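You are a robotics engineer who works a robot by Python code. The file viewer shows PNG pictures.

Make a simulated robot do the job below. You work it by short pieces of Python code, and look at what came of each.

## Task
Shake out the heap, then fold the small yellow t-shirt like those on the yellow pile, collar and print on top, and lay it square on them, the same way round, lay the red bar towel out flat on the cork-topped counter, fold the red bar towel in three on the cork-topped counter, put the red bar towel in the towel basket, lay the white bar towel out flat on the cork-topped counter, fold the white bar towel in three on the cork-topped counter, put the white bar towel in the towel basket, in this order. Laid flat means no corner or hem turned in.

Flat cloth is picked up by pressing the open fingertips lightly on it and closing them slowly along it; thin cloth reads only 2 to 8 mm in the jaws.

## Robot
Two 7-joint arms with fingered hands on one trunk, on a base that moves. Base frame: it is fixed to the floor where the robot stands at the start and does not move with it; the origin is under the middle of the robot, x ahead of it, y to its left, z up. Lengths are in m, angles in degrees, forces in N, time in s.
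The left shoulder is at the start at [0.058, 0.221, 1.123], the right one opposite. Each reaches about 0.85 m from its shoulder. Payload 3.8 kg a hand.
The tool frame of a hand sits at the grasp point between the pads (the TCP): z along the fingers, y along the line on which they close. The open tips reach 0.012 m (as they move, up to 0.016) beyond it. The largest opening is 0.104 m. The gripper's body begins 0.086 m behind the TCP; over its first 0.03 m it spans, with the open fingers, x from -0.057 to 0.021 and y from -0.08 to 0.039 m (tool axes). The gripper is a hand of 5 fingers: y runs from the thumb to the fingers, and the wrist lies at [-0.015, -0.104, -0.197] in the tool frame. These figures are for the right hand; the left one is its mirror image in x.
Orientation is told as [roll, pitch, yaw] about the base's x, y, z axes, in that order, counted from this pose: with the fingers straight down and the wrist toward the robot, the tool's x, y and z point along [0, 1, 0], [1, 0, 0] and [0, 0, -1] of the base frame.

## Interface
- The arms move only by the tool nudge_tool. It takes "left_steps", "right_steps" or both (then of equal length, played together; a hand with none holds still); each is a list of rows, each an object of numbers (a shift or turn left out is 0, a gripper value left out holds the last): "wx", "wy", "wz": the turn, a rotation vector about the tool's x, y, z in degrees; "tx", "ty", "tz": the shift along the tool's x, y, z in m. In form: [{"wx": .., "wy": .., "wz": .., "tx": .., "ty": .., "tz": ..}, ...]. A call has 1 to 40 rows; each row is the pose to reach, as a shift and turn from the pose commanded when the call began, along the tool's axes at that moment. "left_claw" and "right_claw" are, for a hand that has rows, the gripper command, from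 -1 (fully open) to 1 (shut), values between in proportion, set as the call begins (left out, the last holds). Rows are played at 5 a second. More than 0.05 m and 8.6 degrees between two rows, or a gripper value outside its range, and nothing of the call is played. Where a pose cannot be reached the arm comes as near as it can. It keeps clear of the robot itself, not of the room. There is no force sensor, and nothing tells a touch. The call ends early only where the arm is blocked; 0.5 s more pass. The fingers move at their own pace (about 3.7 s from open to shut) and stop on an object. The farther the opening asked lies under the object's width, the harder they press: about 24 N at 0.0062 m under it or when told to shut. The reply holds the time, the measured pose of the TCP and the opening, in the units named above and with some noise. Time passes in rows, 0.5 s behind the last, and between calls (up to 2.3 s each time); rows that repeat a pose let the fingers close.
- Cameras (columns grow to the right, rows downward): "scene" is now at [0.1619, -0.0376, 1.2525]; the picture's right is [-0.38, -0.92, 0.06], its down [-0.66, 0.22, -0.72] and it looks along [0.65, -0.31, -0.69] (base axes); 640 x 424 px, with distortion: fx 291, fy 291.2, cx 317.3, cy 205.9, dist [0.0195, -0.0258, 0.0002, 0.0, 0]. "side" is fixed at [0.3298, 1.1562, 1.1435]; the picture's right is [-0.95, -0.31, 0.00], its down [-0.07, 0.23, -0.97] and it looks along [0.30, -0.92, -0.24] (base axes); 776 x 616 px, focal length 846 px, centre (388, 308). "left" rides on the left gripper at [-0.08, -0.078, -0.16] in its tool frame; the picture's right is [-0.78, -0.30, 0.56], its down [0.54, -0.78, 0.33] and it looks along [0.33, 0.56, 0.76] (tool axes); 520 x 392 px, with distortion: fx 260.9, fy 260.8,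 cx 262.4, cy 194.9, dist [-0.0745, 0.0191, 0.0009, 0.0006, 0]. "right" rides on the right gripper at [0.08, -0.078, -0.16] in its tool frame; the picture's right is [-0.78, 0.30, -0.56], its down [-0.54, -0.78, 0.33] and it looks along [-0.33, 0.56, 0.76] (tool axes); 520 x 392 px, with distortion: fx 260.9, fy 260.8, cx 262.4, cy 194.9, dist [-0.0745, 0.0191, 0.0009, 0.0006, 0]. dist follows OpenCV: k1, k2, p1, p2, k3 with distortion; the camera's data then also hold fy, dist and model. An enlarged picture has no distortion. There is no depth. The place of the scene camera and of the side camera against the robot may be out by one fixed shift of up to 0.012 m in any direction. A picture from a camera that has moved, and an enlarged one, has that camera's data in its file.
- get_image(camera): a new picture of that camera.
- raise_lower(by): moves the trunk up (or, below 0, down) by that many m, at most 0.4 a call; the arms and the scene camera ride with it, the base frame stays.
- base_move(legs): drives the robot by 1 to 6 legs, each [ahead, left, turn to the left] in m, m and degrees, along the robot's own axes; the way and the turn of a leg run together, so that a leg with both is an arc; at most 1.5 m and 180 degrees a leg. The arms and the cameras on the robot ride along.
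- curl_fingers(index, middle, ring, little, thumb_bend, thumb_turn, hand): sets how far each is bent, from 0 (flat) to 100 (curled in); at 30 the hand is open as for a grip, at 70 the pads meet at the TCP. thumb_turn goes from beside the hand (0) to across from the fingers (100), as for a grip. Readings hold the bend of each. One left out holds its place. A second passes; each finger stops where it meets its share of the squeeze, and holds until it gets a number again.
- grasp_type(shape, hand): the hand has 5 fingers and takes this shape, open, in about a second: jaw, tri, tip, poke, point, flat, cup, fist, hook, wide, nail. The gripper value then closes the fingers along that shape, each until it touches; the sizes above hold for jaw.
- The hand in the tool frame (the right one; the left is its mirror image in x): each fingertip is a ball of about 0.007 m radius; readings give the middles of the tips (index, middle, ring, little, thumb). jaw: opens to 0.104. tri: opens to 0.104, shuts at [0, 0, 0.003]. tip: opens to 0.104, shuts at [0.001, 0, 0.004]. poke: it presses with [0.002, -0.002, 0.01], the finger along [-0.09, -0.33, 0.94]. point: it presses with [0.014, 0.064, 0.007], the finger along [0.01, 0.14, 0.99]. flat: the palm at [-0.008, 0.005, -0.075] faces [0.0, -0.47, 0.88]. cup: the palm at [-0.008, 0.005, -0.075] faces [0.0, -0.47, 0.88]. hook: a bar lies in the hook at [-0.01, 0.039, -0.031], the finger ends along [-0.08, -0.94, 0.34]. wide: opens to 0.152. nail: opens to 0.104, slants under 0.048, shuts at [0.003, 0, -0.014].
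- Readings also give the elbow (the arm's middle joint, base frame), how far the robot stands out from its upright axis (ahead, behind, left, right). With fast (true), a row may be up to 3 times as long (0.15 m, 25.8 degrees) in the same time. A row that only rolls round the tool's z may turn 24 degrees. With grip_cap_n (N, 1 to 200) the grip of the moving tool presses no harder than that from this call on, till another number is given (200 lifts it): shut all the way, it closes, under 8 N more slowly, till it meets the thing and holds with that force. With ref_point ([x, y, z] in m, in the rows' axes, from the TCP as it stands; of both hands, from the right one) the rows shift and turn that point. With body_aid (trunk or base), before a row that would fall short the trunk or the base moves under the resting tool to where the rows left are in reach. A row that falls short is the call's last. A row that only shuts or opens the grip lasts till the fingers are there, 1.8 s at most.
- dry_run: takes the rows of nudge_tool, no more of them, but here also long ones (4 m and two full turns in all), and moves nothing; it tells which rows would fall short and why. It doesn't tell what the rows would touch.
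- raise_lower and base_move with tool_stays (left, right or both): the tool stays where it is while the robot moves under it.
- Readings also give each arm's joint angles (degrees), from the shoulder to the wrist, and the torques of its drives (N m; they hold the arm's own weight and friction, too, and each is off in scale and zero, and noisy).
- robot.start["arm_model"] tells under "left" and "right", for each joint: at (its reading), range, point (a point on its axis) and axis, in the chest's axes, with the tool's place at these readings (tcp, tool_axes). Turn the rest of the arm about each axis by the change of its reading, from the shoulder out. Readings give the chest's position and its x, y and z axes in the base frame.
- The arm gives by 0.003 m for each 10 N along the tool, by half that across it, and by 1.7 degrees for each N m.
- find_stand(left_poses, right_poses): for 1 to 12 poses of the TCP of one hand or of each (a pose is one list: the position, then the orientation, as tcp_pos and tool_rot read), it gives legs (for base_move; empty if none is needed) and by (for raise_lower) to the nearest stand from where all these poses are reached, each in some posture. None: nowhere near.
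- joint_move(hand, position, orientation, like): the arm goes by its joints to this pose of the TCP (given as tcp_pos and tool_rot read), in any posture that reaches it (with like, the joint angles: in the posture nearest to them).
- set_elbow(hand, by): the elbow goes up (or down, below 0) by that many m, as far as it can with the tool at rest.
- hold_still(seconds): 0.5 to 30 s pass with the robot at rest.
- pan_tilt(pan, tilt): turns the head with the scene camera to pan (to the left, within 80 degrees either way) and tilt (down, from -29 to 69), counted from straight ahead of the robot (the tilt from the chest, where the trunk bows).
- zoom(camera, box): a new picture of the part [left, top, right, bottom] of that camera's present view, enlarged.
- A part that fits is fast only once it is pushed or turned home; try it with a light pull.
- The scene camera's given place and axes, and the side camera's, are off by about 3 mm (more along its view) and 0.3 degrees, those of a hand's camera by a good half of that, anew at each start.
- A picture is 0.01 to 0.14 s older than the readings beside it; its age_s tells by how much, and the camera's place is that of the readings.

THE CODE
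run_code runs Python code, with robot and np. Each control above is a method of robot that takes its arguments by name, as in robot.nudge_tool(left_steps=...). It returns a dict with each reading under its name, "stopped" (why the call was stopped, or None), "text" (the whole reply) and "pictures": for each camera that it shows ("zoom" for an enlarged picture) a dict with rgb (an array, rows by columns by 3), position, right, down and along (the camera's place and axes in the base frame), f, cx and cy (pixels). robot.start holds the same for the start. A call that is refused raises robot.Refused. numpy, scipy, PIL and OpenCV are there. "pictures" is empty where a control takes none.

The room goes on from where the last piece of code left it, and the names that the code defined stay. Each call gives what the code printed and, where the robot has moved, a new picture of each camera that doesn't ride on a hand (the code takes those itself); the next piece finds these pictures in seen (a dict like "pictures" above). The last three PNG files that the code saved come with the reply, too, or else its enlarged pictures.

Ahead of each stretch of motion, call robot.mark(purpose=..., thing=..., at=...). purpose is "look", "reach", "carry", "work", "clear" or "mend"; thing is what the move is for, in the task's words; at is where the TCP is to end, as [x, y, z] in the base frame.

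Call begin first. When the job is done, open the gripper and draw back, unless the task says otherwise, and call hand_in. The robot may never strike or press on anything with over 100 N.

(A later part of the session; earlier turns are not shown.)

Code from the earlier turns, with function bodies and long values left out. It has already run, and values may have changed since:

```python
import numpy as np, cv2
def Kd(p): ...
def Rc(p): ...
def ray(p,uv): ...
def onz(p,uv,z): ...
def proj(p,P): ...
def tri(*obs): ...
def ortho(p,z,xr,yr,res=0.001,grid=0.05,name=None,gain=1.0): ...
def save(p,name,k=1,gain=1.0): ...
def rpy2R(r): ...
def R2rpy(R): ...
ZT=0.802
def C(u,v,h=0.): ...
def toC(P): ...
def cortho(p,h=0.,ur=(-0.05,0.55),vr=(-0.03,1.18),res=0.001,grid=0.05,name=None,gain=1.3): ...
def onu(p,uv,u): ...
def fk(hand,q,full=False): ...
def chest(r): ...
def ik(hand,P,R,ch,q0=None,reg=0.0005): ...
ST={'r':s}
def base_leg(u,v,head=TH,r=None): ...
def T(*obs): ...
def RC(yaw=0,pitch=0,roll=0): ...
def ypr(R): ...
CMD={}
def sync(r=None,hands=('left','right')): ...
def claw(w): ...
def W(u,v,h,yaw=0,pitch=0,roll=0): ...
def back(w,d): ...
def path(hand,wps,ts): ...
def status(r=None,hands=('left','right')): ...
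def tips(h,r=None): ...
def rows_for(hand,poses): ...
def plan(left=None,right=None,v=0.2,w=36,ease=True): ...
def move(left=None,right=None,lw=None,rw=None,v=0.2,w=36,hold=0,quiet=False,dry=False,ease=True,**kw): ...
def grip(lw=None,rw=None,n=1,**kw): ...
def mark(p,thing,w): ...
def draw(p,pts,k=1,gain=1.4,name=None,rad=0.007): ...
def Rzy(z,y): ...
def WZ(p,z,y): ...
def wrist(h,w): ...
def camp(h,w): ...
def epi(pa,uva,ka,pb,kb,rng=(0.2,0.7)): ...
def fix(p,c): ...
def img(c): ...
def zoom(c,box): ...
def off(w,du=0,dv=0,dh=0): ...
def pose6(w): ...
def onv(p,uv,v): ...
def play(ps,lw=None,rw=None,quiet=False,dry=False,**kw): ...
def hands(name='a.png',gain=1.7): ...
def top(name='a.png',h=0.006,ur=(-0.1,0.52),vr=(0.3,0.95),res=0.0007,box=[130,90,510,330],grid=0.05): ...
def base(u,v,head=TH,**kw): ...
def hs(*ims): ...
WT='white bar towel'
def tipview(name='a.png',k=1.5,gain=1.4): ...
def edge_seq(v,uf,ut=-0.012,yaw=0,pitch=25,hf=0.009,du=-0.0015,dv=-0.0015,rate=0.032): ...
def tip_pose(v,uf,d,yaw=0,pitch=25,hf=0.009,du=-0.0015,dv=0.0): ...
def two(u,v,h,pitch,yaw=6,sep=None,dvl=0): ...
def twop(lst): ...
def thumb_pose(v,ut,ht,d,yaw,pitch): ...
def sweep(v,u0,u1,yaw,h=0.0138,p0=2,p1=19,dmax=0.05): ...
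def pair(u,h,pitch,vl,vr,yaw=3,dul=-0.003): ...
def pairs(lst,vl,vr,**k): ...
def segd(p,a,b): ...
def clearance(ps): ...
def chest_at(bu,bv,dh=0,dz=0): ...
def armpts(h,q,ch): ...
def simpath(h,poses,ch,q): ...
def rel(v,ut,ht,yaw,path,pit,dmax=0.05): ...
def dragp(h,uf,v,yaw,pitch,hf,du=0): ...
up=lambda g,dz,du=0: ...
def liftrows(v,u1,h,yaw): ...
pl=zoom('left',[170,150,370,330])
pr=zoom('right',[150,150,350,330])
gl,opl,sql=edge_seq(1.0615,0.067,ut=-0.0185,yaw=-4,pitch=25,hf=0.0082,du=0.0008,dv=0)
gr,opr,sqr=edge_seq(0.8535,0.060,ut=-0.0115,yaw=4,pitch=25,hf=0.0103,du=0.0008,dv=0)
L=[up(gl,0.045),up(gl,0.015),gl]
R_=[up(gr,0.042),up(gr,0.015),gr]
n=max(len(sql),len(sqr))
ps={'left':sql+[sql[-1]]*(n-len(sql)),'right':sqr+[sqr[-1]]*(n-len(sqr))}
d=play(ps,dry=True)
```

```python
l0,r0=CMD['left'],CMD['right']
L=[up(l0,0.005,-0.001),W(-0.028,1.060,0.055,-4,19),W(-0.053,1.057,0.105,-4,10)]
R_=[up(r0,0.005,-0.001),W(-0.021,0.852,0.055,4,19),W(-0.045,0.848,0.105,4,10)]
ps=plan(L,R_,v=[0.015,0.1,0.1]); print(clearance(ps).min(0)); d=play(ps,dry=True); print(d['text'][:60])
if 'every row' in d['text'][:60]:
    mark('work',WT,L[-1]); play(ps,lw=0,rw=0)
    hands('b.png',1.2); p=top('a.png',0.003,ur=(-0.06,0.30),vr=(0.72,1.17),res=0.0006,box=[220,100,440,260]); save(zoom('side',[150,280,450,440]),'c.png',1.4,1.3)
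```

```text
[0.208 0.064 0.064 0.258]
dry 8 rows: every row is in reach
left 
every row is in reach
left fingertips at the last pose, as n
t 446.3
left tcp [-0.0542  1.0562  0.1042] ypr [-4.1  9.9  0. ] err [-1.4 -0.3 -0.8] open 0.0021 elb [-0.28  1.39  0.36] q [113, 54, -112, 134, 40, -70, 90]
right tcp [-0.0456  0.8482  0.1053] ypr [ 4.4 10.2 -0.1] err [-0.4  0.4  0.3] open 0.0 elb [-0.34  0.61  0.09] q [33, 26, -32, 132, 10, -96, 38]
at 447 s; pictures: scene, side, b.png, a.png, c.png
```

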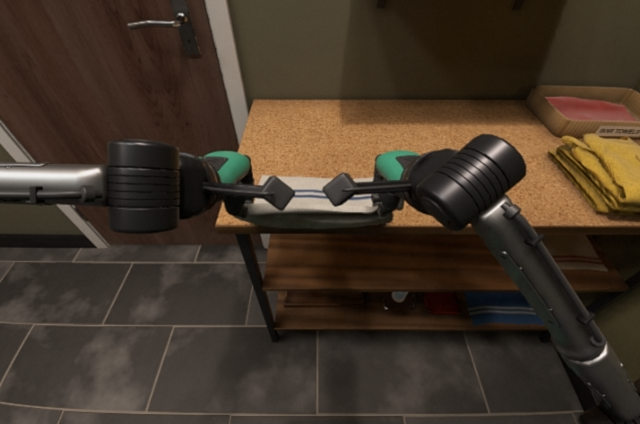

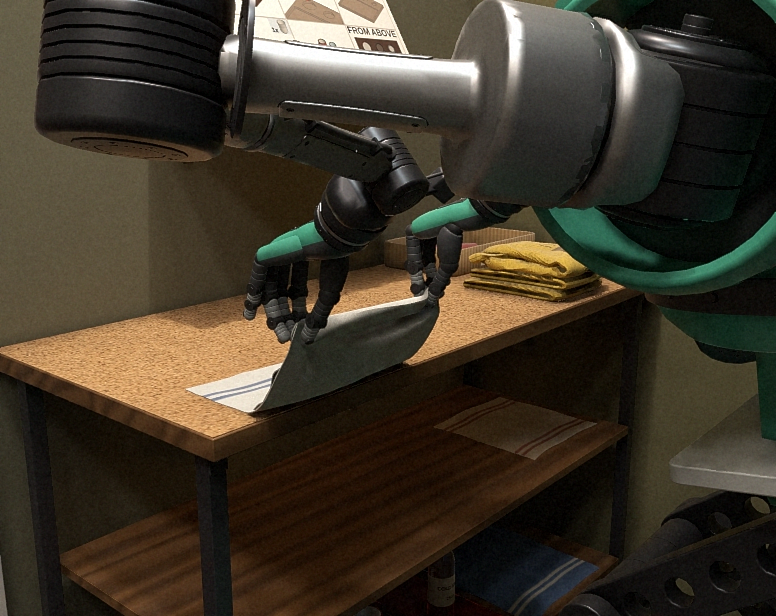

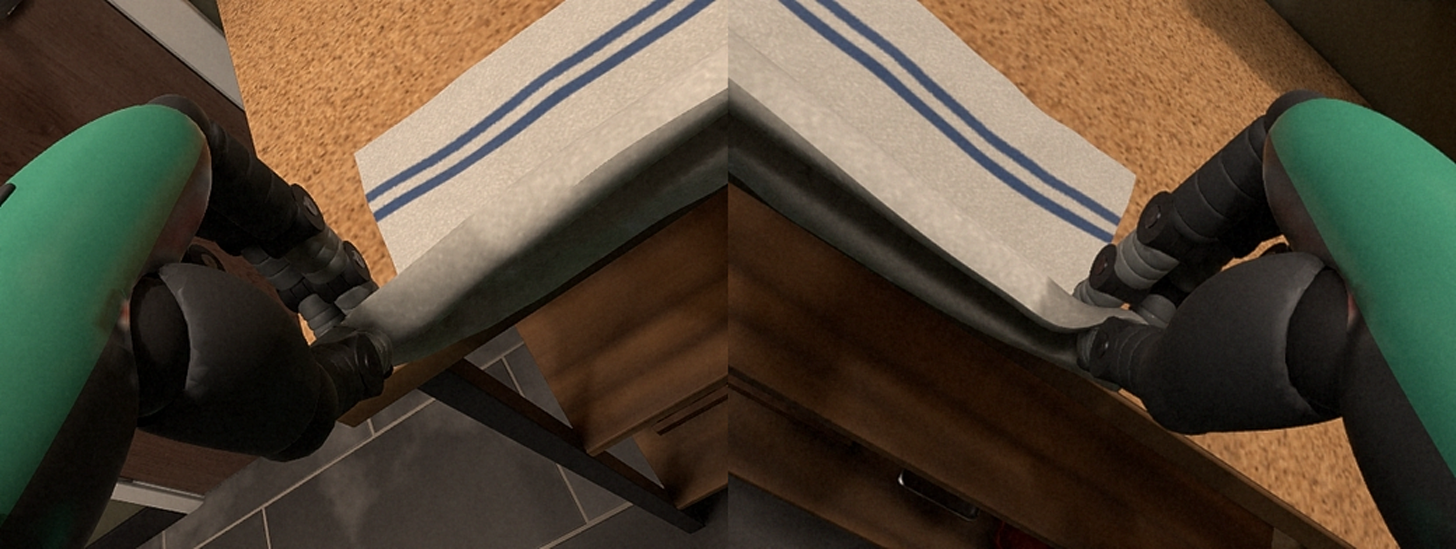

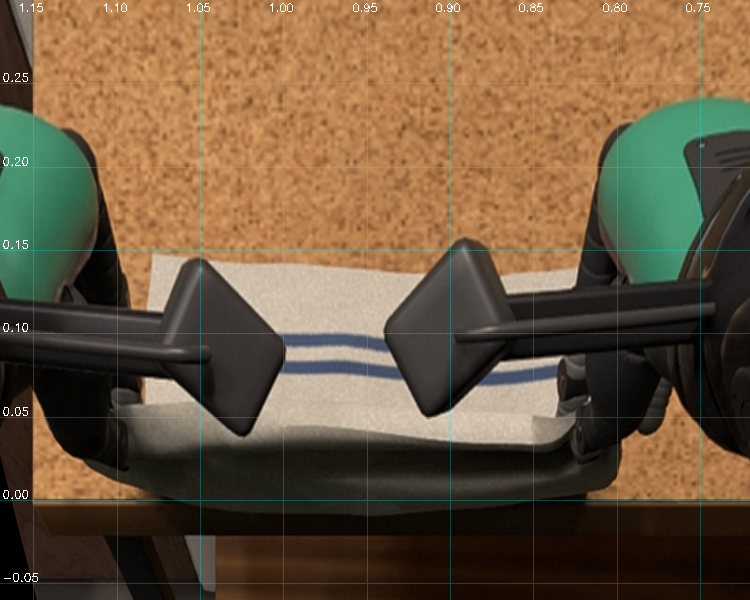

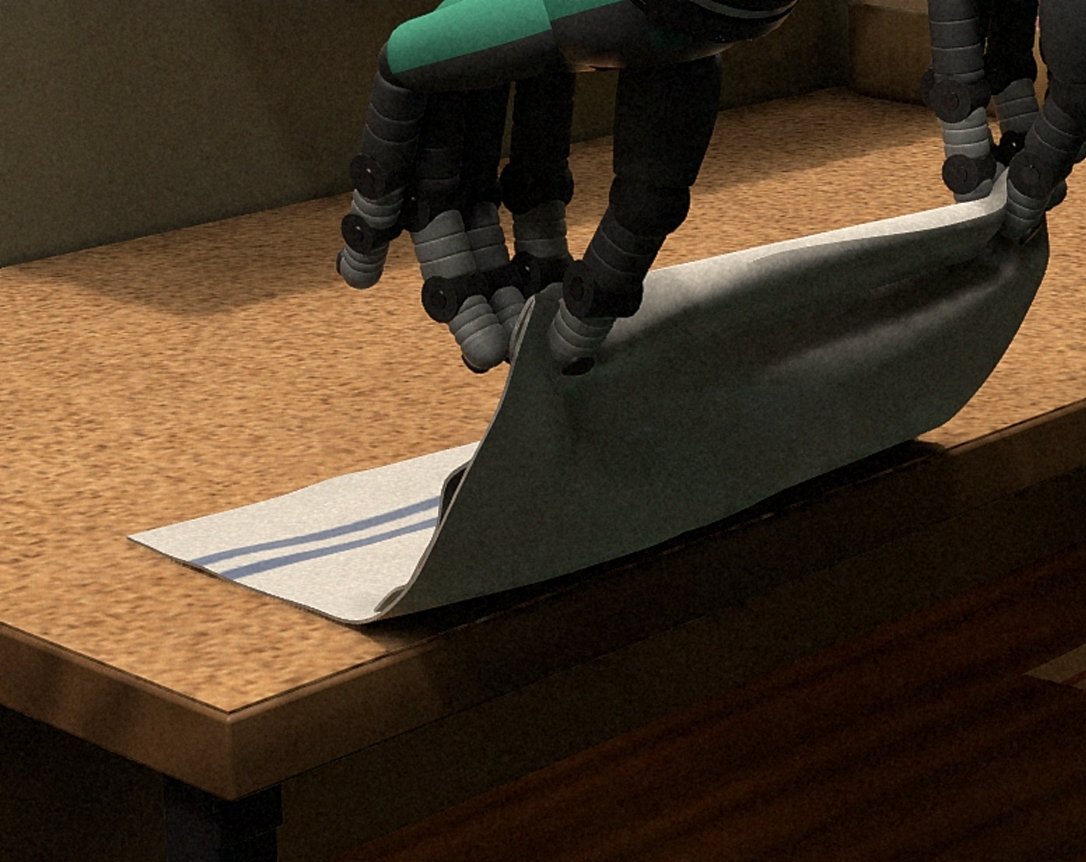

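```python
L=[W(-0.020,1.055,0.113,-4,9),W(0.025,1.052,0.113,-4,7),W(0.068,1.050,0.097,-4,5),W(0.101,1.0485,0.064,-4,3),W(0.117,1.048,0.023,-4,2)]
R_=[W(-0.013,0.8455,0.112,4,9),W(0.028,0.842,0.110,4,7),W(0.068,0.839,0.092,4,5),W(0.094,0.8375,0.060,4,3),W(0.106,0.837,0.024,4,2)]
ps=plan(L,R_,v=0.12); print(clearance(ps).min(0)); d=play(ps,dry=True); print(d['text'][:60])
if 'every row' in d['text'][:60]:
    mark('work',WT,L[-1]); play(ps)
    hands('b.png',1.2); p=top('a.png',0.006,ur=(-0.06,0.30),vr=(0.72,1.17),res=0.0006,box=[220,100,440,260]); save(zoom('side',[150,310,430,440]),'c.png',1.4,1.3)
```

```text
[0.209 0.064 0.064 0.257]
dry 10 rows: every row is in reach
left 
every row is in reach
left fingertips at the last pose, as n
t 449.2
left tcp [0.1164 1.046  0.0246] ypr [-4.4  2.   0. ] err [-1.3 -1.6  1.6] open 0.0021 elb [-0.21  1.3   0.32] q [102, 31, -111, 85, 56, -49, 68]
right tcp [0.1057 0.8391 0.0244] ypr [4.  1.9 0.1] err [0.6 2.1 0.4] open 0.0 elb [-0.27  0.66  0.12] q [48, 17, -32, 89, 16, -78, 28]
at 449 s; pictures: scene, side, b.png, a.png, c.png
```

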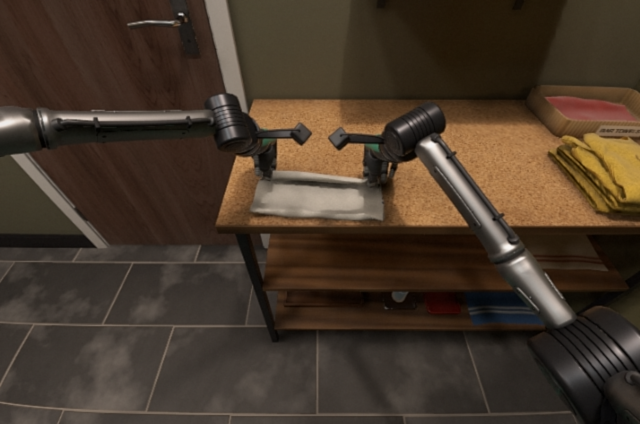

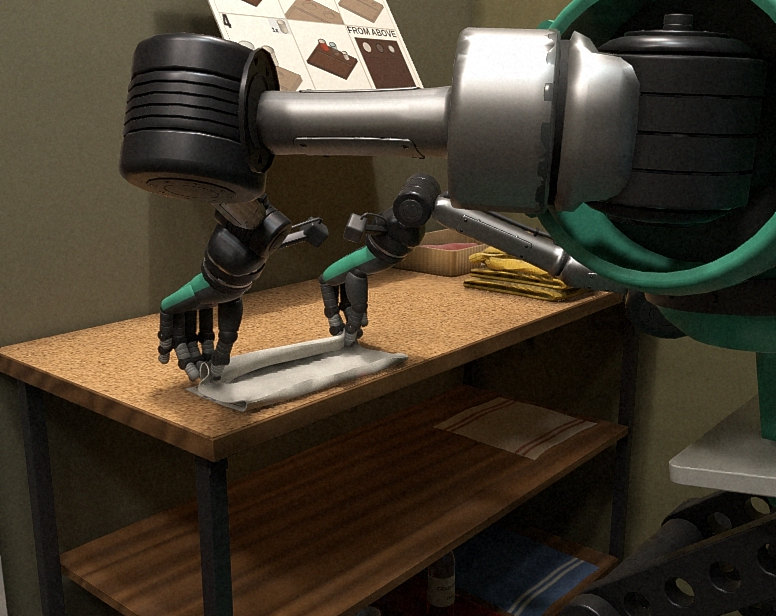

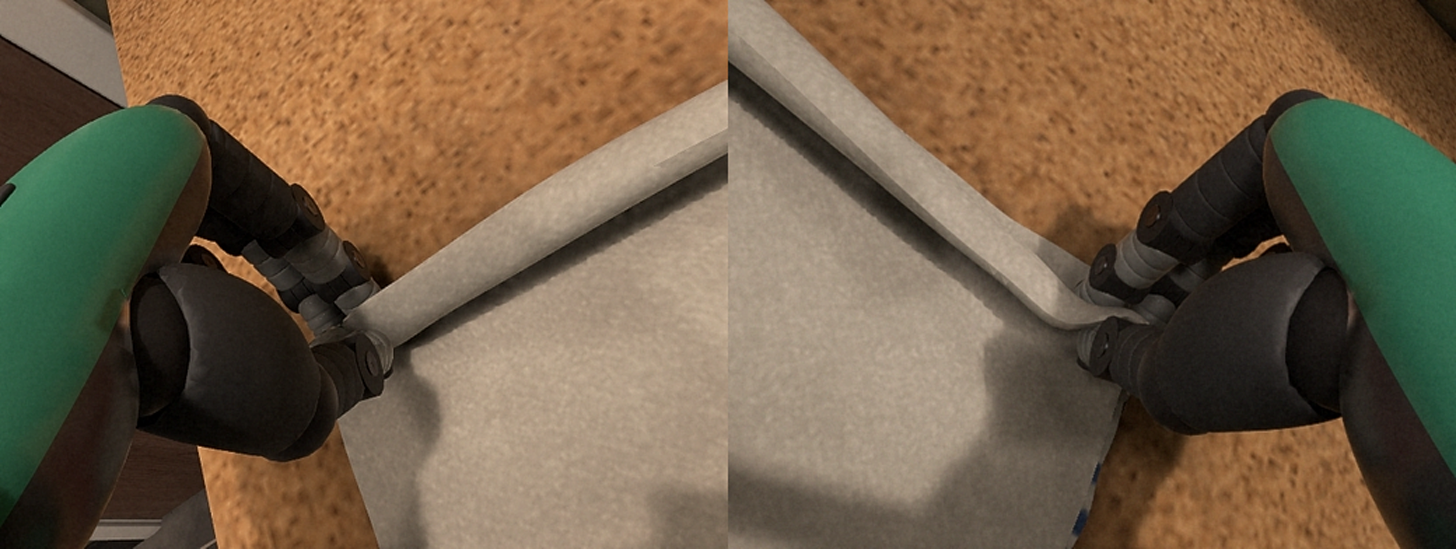

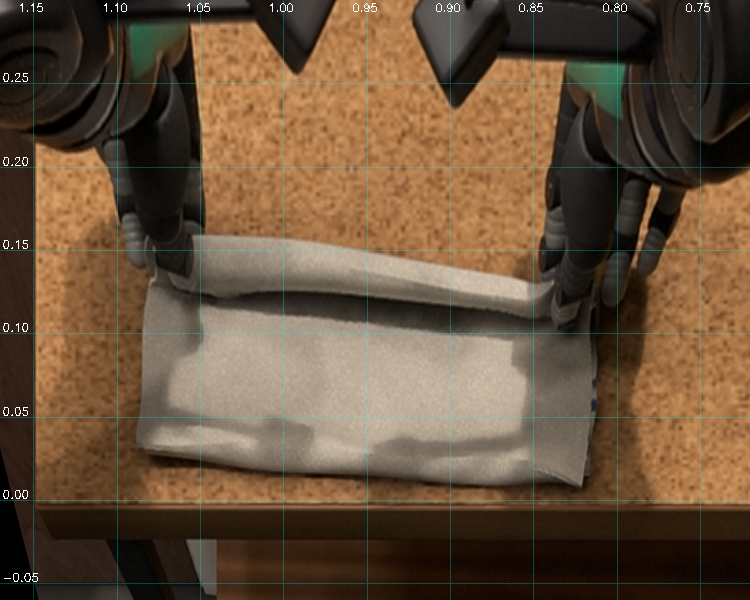

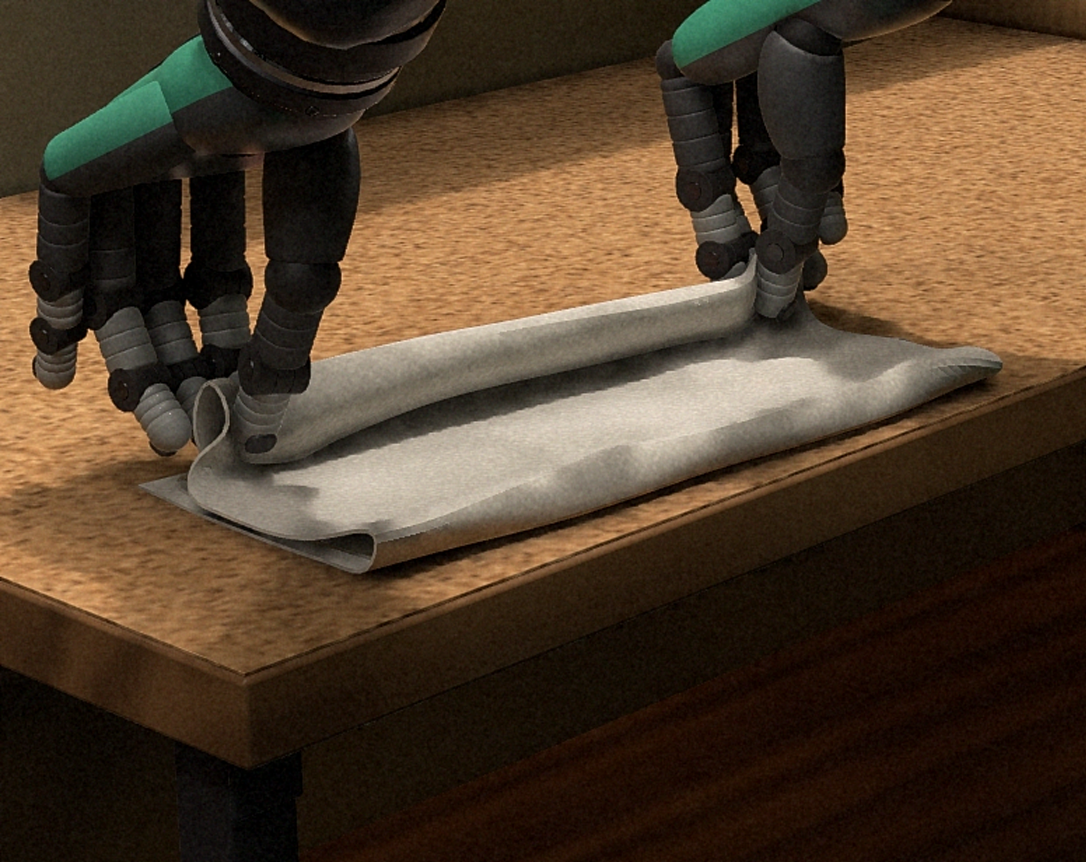

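```python
tl=tips('left')[4]; tr=tips('right')[4]; print(tl,tr)
sl=sweep(1.0475,0.109,0.146,-4,h=0.0175); sr=sweep(0.8375,0.098,0.138,4,h=0.0185)
def liftrows(v,u1,h,yaw):
    return [thumb_pose(v,u1+a,h+b,0.05,yaw,p) for a,b,p in ((0.001,0.02,19),(-0.008,0.04,19),(-0.033,0.056,19),(-0.07,0.062,19),(-0.108,0.058,19),(-0.136,0.05,19),(-0.148,0.045,19))]
ps={'left':sl+liftrows(1.0475,0.146,0.0175,-4),'right':sr+liftrows(0.8375,0.138,0.0185,4)}
print(clearance(ps).min(0)); d=play(ps,dry=True); print(d['text'][:60])
if 'every row' in d['text'][:60]:
    mark('work',WT,ps['left'][-1]); play(ps,lw=0.035,rw=0.035)
    tipview('b.png',gain=1.2); p=top('a.png',0.006,ur=(-0.06,0.30),vr=(0.72,1.17),res=0.0006,box=[220,100,440,260]); save(zoom('side',[150,310,430,440]),'c.png',1.4,1.3)
```

```text
[0.1094 1.0477 0.0224] [0.1006 0.8395 0.0215]
[0.207 0.062 0.062 0.255]
dry 15 rows: every row is in reach
left 
every row is in reach
left fingertips at the last pose, as n
t 452.9
left tcp [0.0203 1.0463 0.0738] ypr [-4.1 19.   0.1] err [ 0.   0.4 -0.1] open 0.0373 elb [-0.25  1.37  0.33] q [104, 47, -112, 121, 23, -64, 94]
right tcp [0.0126 0.8392 0.0748] ypr [ 4.1 19.  -0. ] err [ 0.2  0.1 -0.1] open 0.0359 elb [-0.36  0.61  0.08] q [29, 28, -31, 124, 3, -77, 38]
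at 453 s; pictures: scene, side, b.png, a.png, c.png
```

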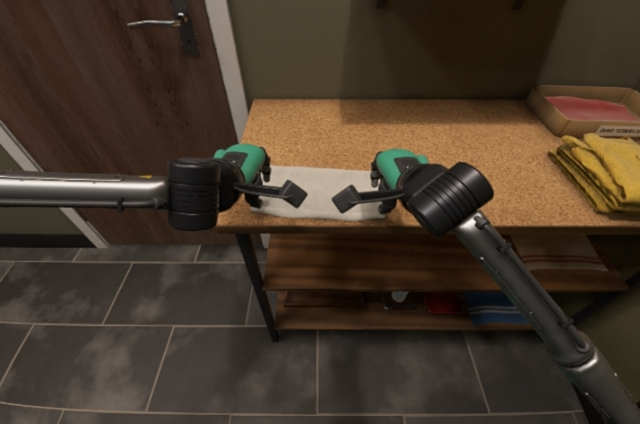

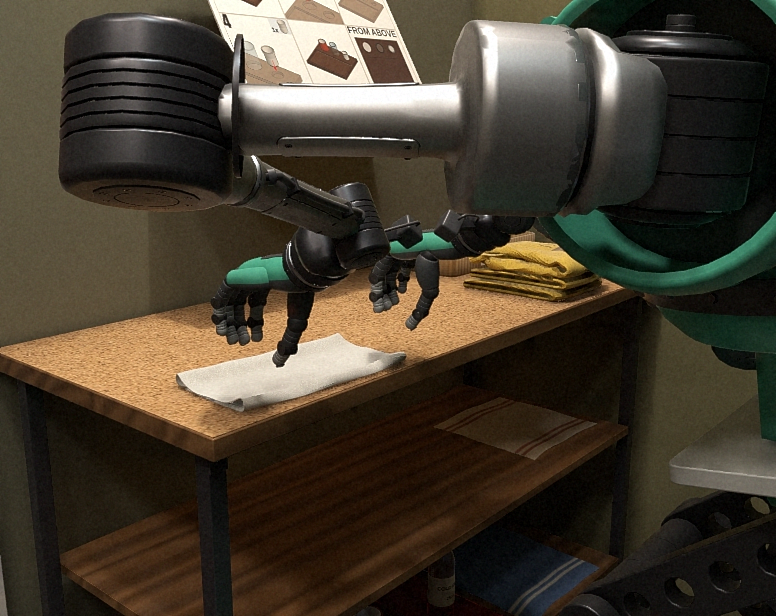

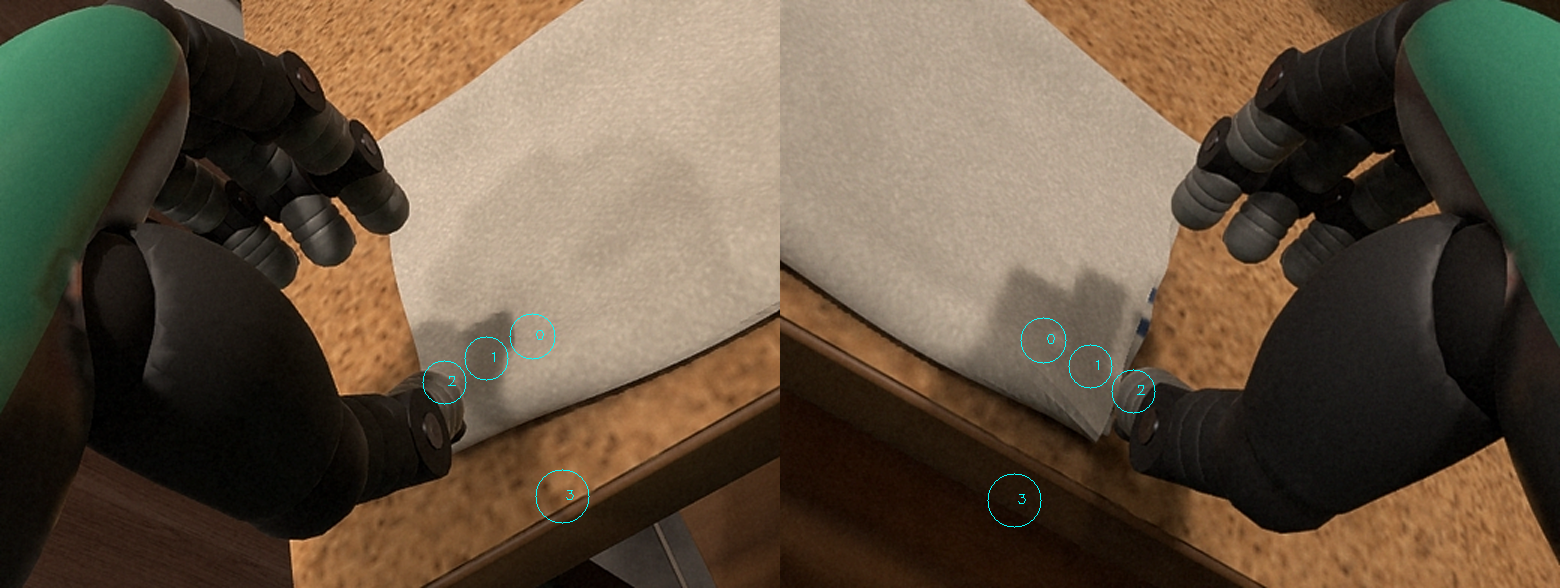

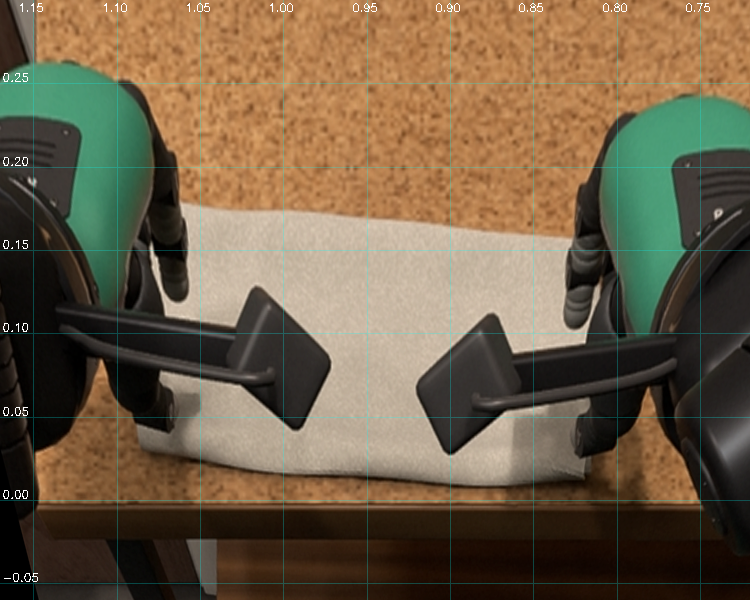

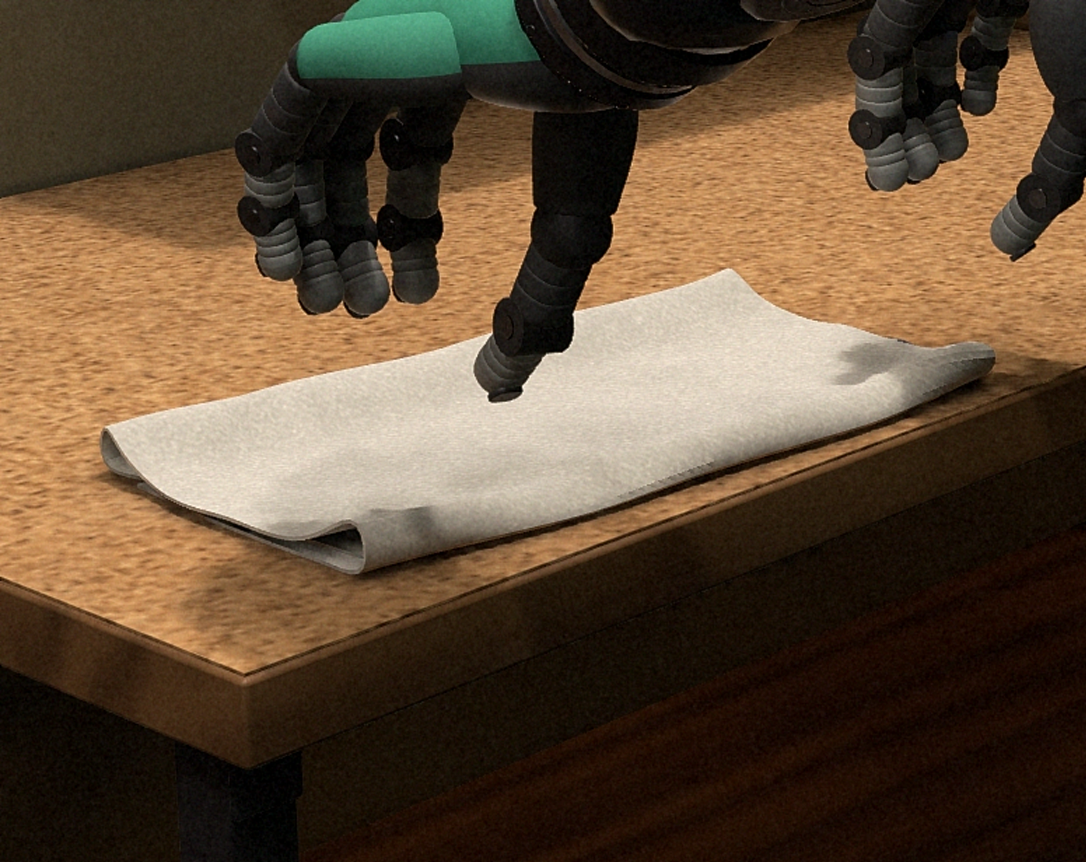

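```python
r=robot.hold_still(seconds=1.0); ST['r']=r
pl=zoom('left',[170,150,370,330]); pr=zoom('right',[150,150,350,330])
print('L fold',[toC(onz(pl,np.array(a)/1.5,ZT+0.007)) for a in ((470,440),(540,415),(620,383),(418,360),(393,260))],'edge',toC(onz(pl,np.array((600,484))/1.5,ZT-0.002)))
print('R fold',[toC(onz(pr,np.array(a)/1.5,ZT+0.007)) for a in ((1098-780,438),(1000-780,388),(900-780,335),(1122-780,340),(1168-780,260))],'edge',toC(onz(pr,np.array((1000-780,464))/1.5,ZT-0.002)))
save(zoom('side',[165,360,265,420]),'a.png',1.4,1.3)
```

```text
L fold [array([0.0217, 1.066 , 0.007 ]), array([0.0172, 1.0438, 0.007 ]), array([0.0134, 1.0201, 0.007 ]), array([0.0565, 1.0757, 0.007 ]), array([0.1021, 1.0754, 0.007 ])] edge [-0.0026  1.0384 -0.002 ]
R fold [array([0.0146, 0.8221, 0.007 ]), array([0.0124, 0.8543, 0.007 ]), array([0.0108, 0.8845, 0.007 ]), array([0.0492, 0.824 , 0.007 ]), array([0.0915, 0.816 , 0.007 ])] edge [-0.0012  0.8433 -0.002 ]
at 454 s; pictures: scene, side, a.png
```

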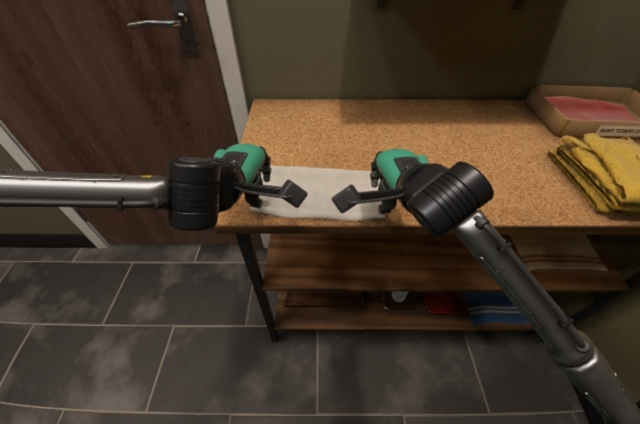

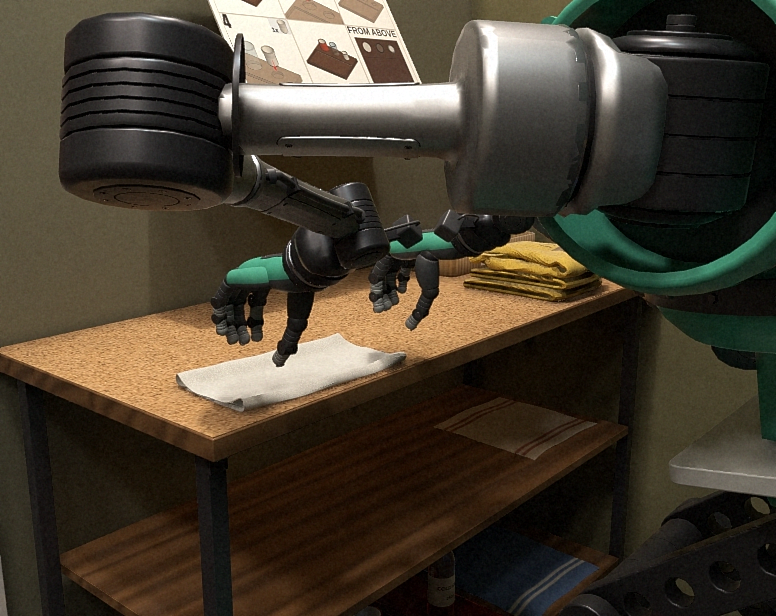

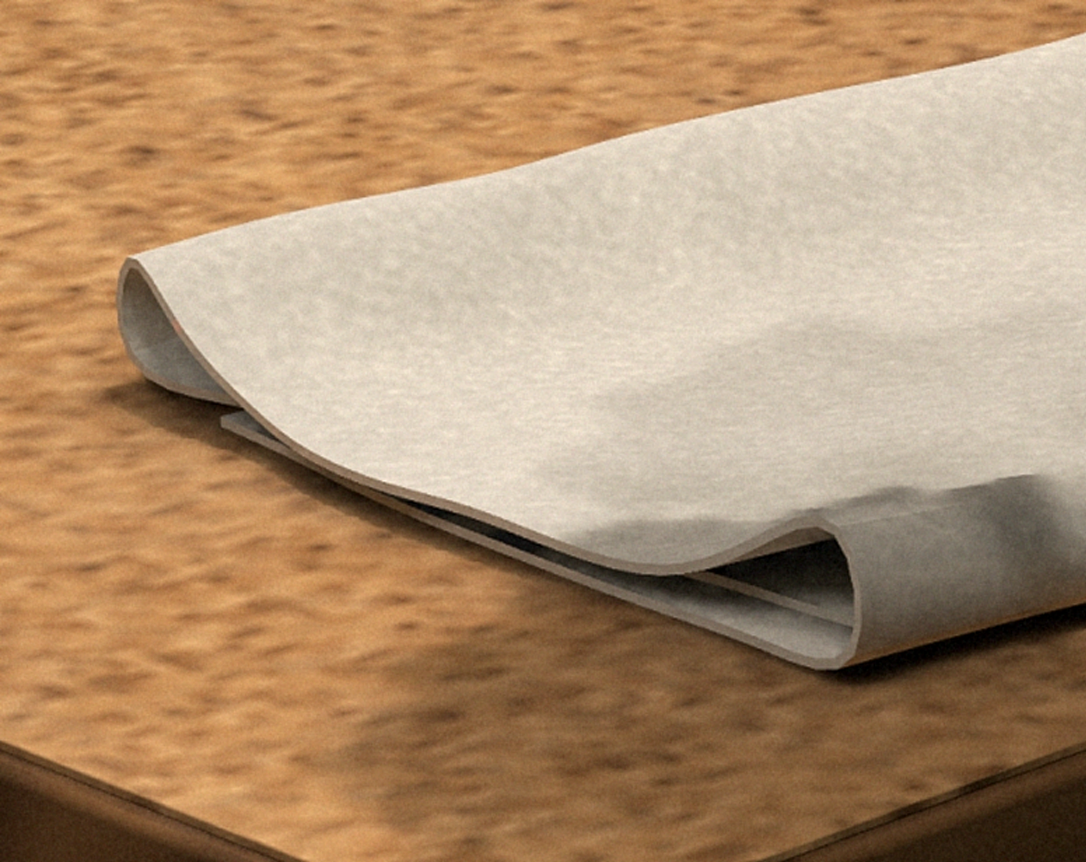

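```python
def edge_seq2(vf,uf,ut,yaw,pitch=25,hf=0.009,du=0.0008):
    c,s=np.cos(np.radians(pitch)),np.sin(np.radians(pitch)); cy,sy=np.cos(np.radians(yaw)),np.sin(np.radians(yaw))
    d0=(uf-ut)/(c*cy)
    def pose(d,upp=0,back=0): return W(ut+d/2*c*cy-0.0035*s*cy+du-back,vf-(d-0.016)/2*c*sy,hf-d/2*s+0.0035*c+upp,yaw,pitch)
    seq=[]; d=d0
    while True:
        d-=0.0064
        if d<=0.016: break
        seq.append(pose(d))
    return pose(d0),d0-0.0155,seq+[pose(0.016),pose(0.016,0.0015,0.0015),pose(0.016,0.003,0.003)]
gl,opl,sql=edge_seq2(1.046,0.062,-0.018,-17,25,0.0092)
gr,opr,sqr=edge_seq2(0.856,0.058,-0.012,0,25,0.0114)
print(opl,opr,toC(gl[0]),toC(gr[0]))
L=[up(gl,0.05),up(gl,0.016),gl]; R_=[up(gr,0.047),up(gr,0.016),gr]
ps=plan(L,R_,v=[0.035,0.055,0.04]); print(len(ps['left']),clearance(ps).min(0)); d=play(ps,dry=True); print(d['text'][:60])
n=max(len(sql),len(sqr)); pc={'left':sql+[sql[-1]]*(n-len(sql)),'right':sqr+[sqr[-1]]*(n-len(sqr))}; print(clearance(pc).min(0))
d2=play({h:ps[h]+pc[h] for h in ps},dry=True); print(d2['text'][:200])
if 'every row' in d2['text'][:60]:
    mark('reach',WT,gl); play(ps,lw=opl,rw=opr)
    tipview('b.png'); print(tips('left').round(4)); print(tips('right').round(4))
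```

```text
0.07680345553192178 0.06173645432737443 [ 0.0214  1.0561 -0.0071] [ 0.0223  0.856  -0.0017]
12 [0.2   0.068 0.068 0.263]
dry 12 rows: every row is in reach
left 
every row is in reach
left fingertips at the last pose, as n
[0.19  0.077 0.077 0.271]
dry 26 rows: every row is in reach
left 
every row is in reach
left fingertips at the last pose, as now bent (base frame): [[0.72, 0.317, 0.82], [0.731, 0.329, 0.82], [0.741, 0.342, 0.825], [0.747, 0.356, 0.837], [0.688, 0.351, 0.8]]
right f
t 456.8
left tcp [ 0.0215  1.0566 -0.0057] ypr [-16.9  25.3   0.1] err [0.3 0.4 1.4] open 0.0747 elb [-0.28  1.38  0.28] q [91, 52, -115, 115, -5, -46, 100]
right tcp [ 2.270e-02  8.563e-01 -2.000e-04] ypr [-0.1 25.2 -0.1] err [0.5 0.2 1.5] open 0.0614 elb [-0.39  0.62  0.06] q [22, 24, -38, 115, -17, -63, 49]
[[ 0.0604  1.0387  0.0104]
 [ 0.0662  1.0553  0.0111]
 [ 0.0695  1.07    0.0135]
 [ 0.0655  1.0875  0.0246]
 [-0.0167  1.0691 -0.0281]]
[[ 0.0583  0.8622  0.0123]
 [ 0.0584  0.8451  0.0133]
 [ 0.0564  0.8293  0.0167]
 [ 0.055   0.8141  0.0282]
 [-0.0107  0.8562 -0.0197]]
at 457 s; pictures: scene, side, b.png
```

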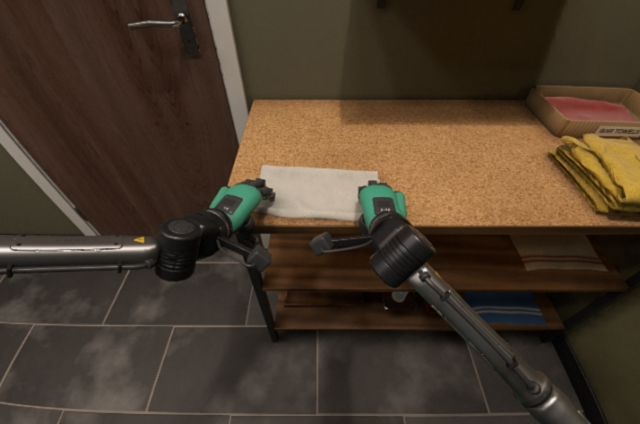

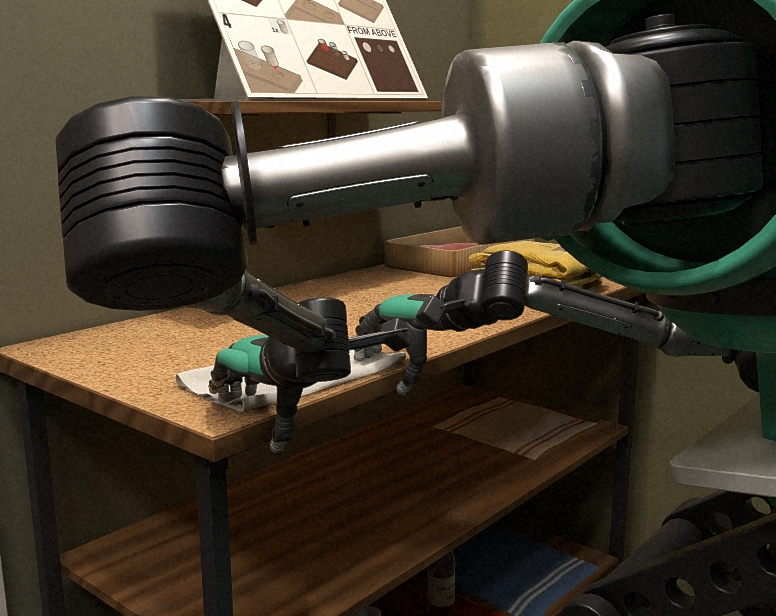

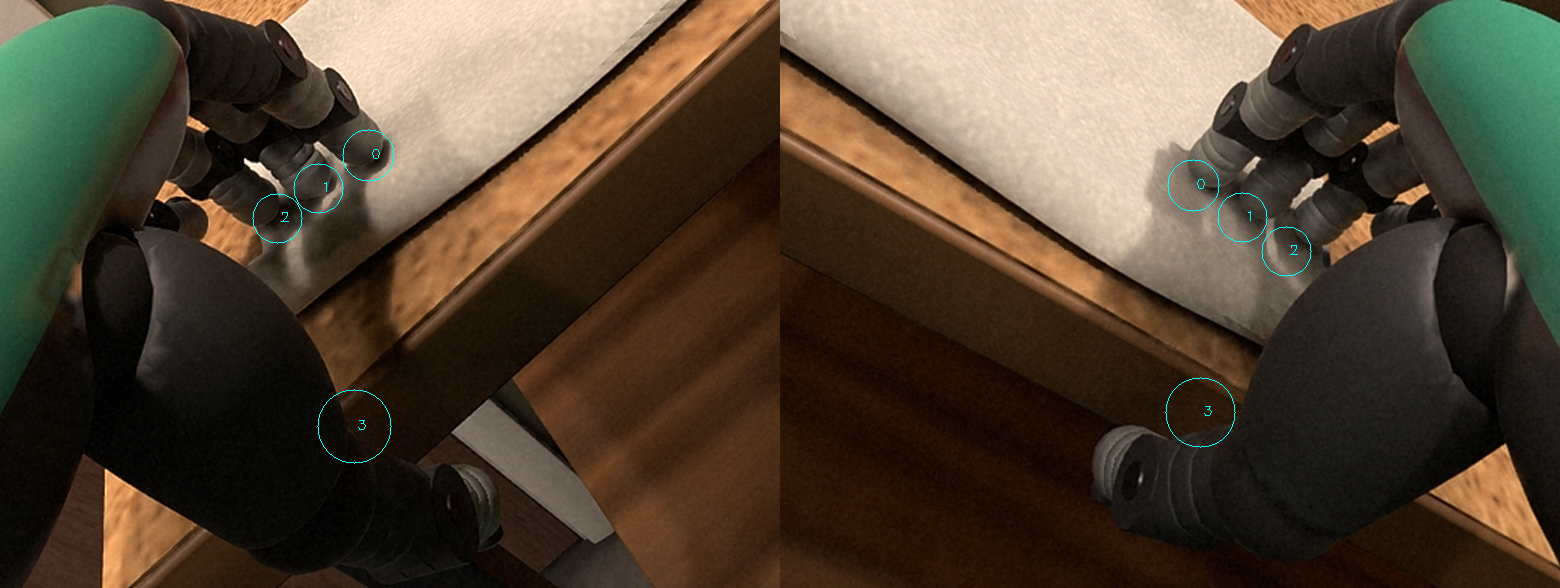

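```python
d=play(pc,dry=True); print(d['text'][:60])
if 'every row' in d['text'][:60]:
    play(pc,lw=0,rw=0)
    hands('b.png',1.3); p=top('a.png',0.008,ur=(-0.1,0.22),vr=(0.72,1.17),res=0.0006,box=[220,120,440,270]); save(zoom('side',[170,320,450,450]),'c.png',1.4,1.3)
    print(tips('left').round(4)); print(tips('right').round(4))
```

```text
dry 14 rows: every row is in reach
left 
every row is in reach
left fingertips at the last pose, as n
t 460.1
left tcp [-0.0148  1.0456  0.0134] ypr [-17.   25.1   0. ] err [-0.3 -0.3  1.4] open 0.0023 elb [-0.28  1.39  0.29] q [93, 55, -116, 124, -4, -52, 99]
right tcp [-0.0091  0.8563  0.0165] ypr [-0.1 25.2 -0.1] err [-0.5  0.6  2.3] open 0.0 elb [-0.41  0.62  0.06] q [18, 26, -37, 123, -18, -68, 49]
[[-0.0123  1.0384  0.0111]
 [-0.0042  1.0541  0.0119]
 [-0.0062  1.0714  0.0126]
 [ 0.0297  1.0763  0.0431]
 [-0.0259  1.0485  0.0045]]
[[-0.0034  0.8624  0.0134]
 [-0.0019  0.8462  0.0142]
 [-0.009   0.8296  0.0156]
 [-0.0123  0.8135  0.0283]
 [-0.0143  0.8554  0.0108]]
at 461 s; pictures: scene, side, b.png, a.png, c.png
```

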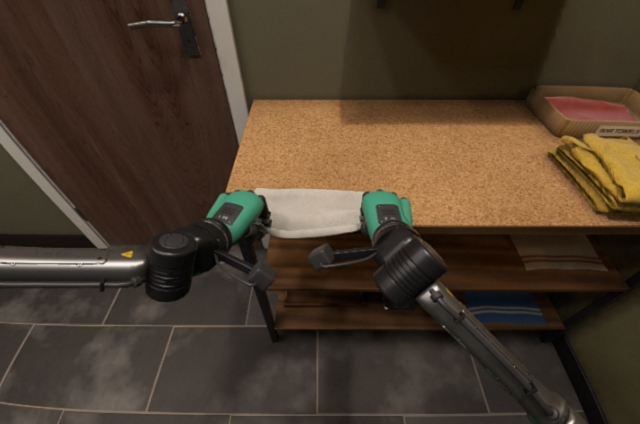

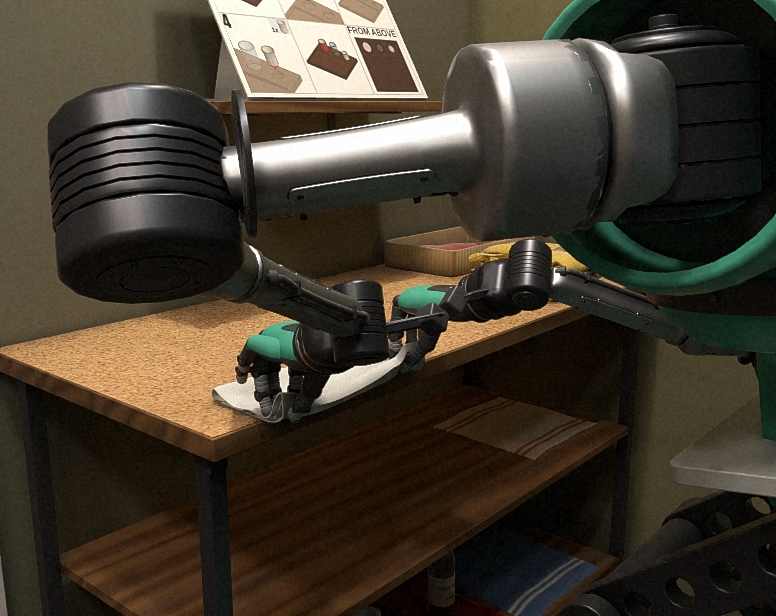

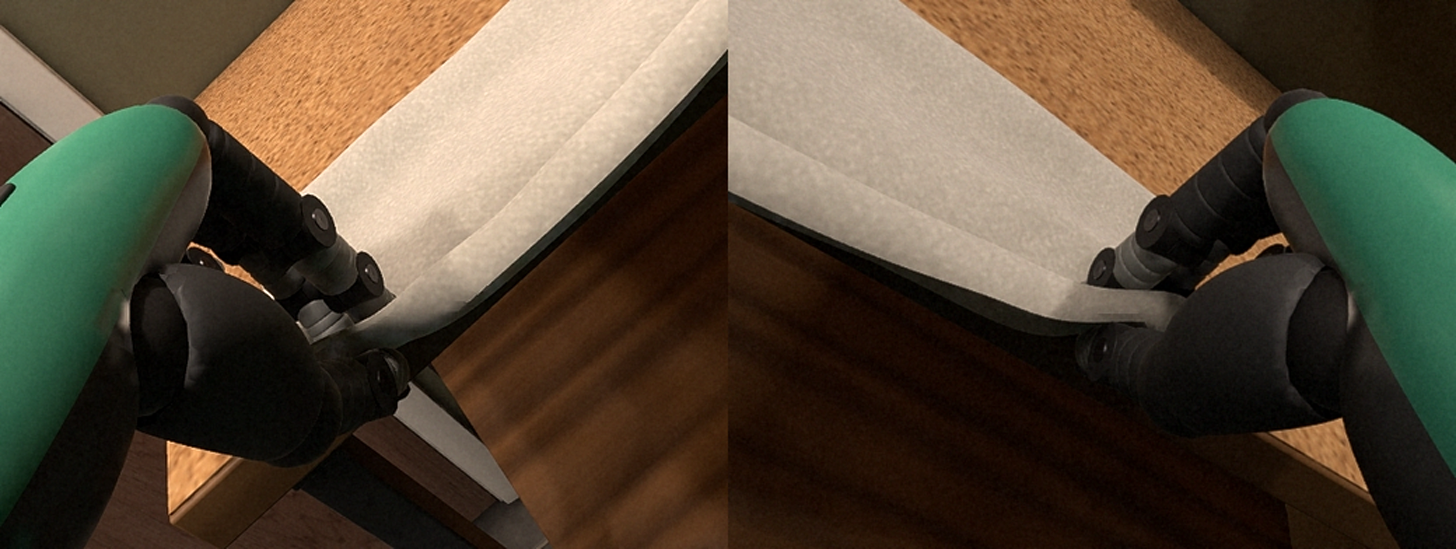

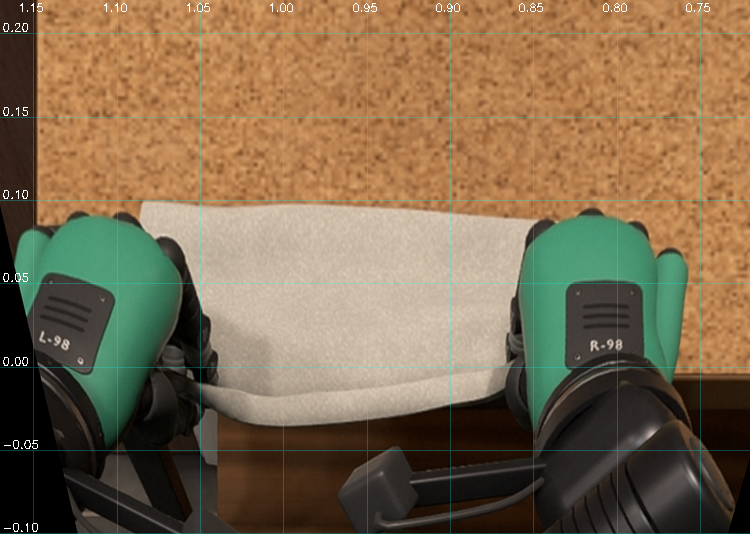

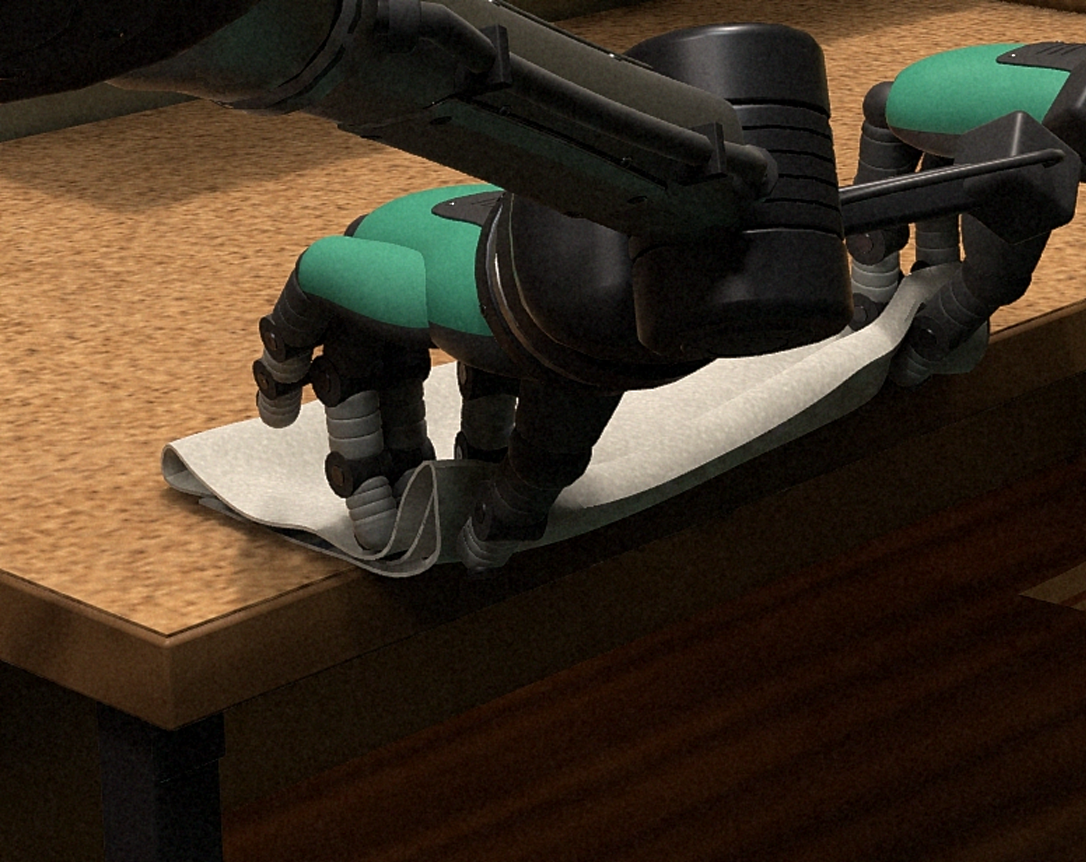

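```python
l0,r0=CMD['left'],CMD['right']
L=[up(l0,0.006),W(-0.002,1.042,0.07,-18,31),W(0.05,0.99,0.155,-20,41),W(0.15,0.885,0.195,-22,49),W(0.238,0.796,0.20,-23,52)]
R_=[up(r0,0.006),W(0.003,0.852,0.068,-1,31),W(0.055,0.80,0.15,-3,41),W(0.155,0.695,0.19,-6,49),W(0.243,0.606,0.194,-7,52)]
ps=plan(L,R_,v=[0.03,0.15,0.18,0.18,0.18]); print(clearance(ps).min(0),len(ps['left']))
d=play(ps,dry=True); print(d['text'][:200])
if 'every row' in d['text'][:60]:
    mark('carry',WT,L[-1]); r=play(ps,lw=0,rw=0); print(r['stands out'])
    save(np.hstack([img('left')['rgb'],img('right')['rgb']]),'b.png',1.3,1.4)
    pc_=zoom('scene',[330,20,580,180]); save(pc_,'a.png',1.4,1.5)
```

```text
[0.19  0.078 0.078 0.271] 15
dry 15 rows: every row is in reach
left 
every row is in reach
left fingertips at the last pose, as now bent (base frame): [[0.838, 0.0, 1.001], [0.852, 0.012, 1.002], [0.86, 0.026, 1.001], [0.882, 0.026, 1.041], [0.836, 0.011, 0.99]]
right 
t 464.4
left tcp [0.2373 0.7962 0.2   ] ypr [-23.1  52.   -0.1] err [-0.6  0.5 -0. ] open 0.0 elb [-0.18  1.13  0.3 ] q [95, -1, -100, 51, -13, -30, 108]
right tcp [0.2439 0.6063 0.1942] ypr [-7.1 51.8  0.3] err [ 0.9 -0.1  0.2] open 0.0 elb [-0.29  0.57  0.15] q [50, 35, -22, 80, -3, -27, 43]
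[0.81, 0.36, 0.36, 0.45]
at 465 s; pictures: scene, side, b.png, a.png
```

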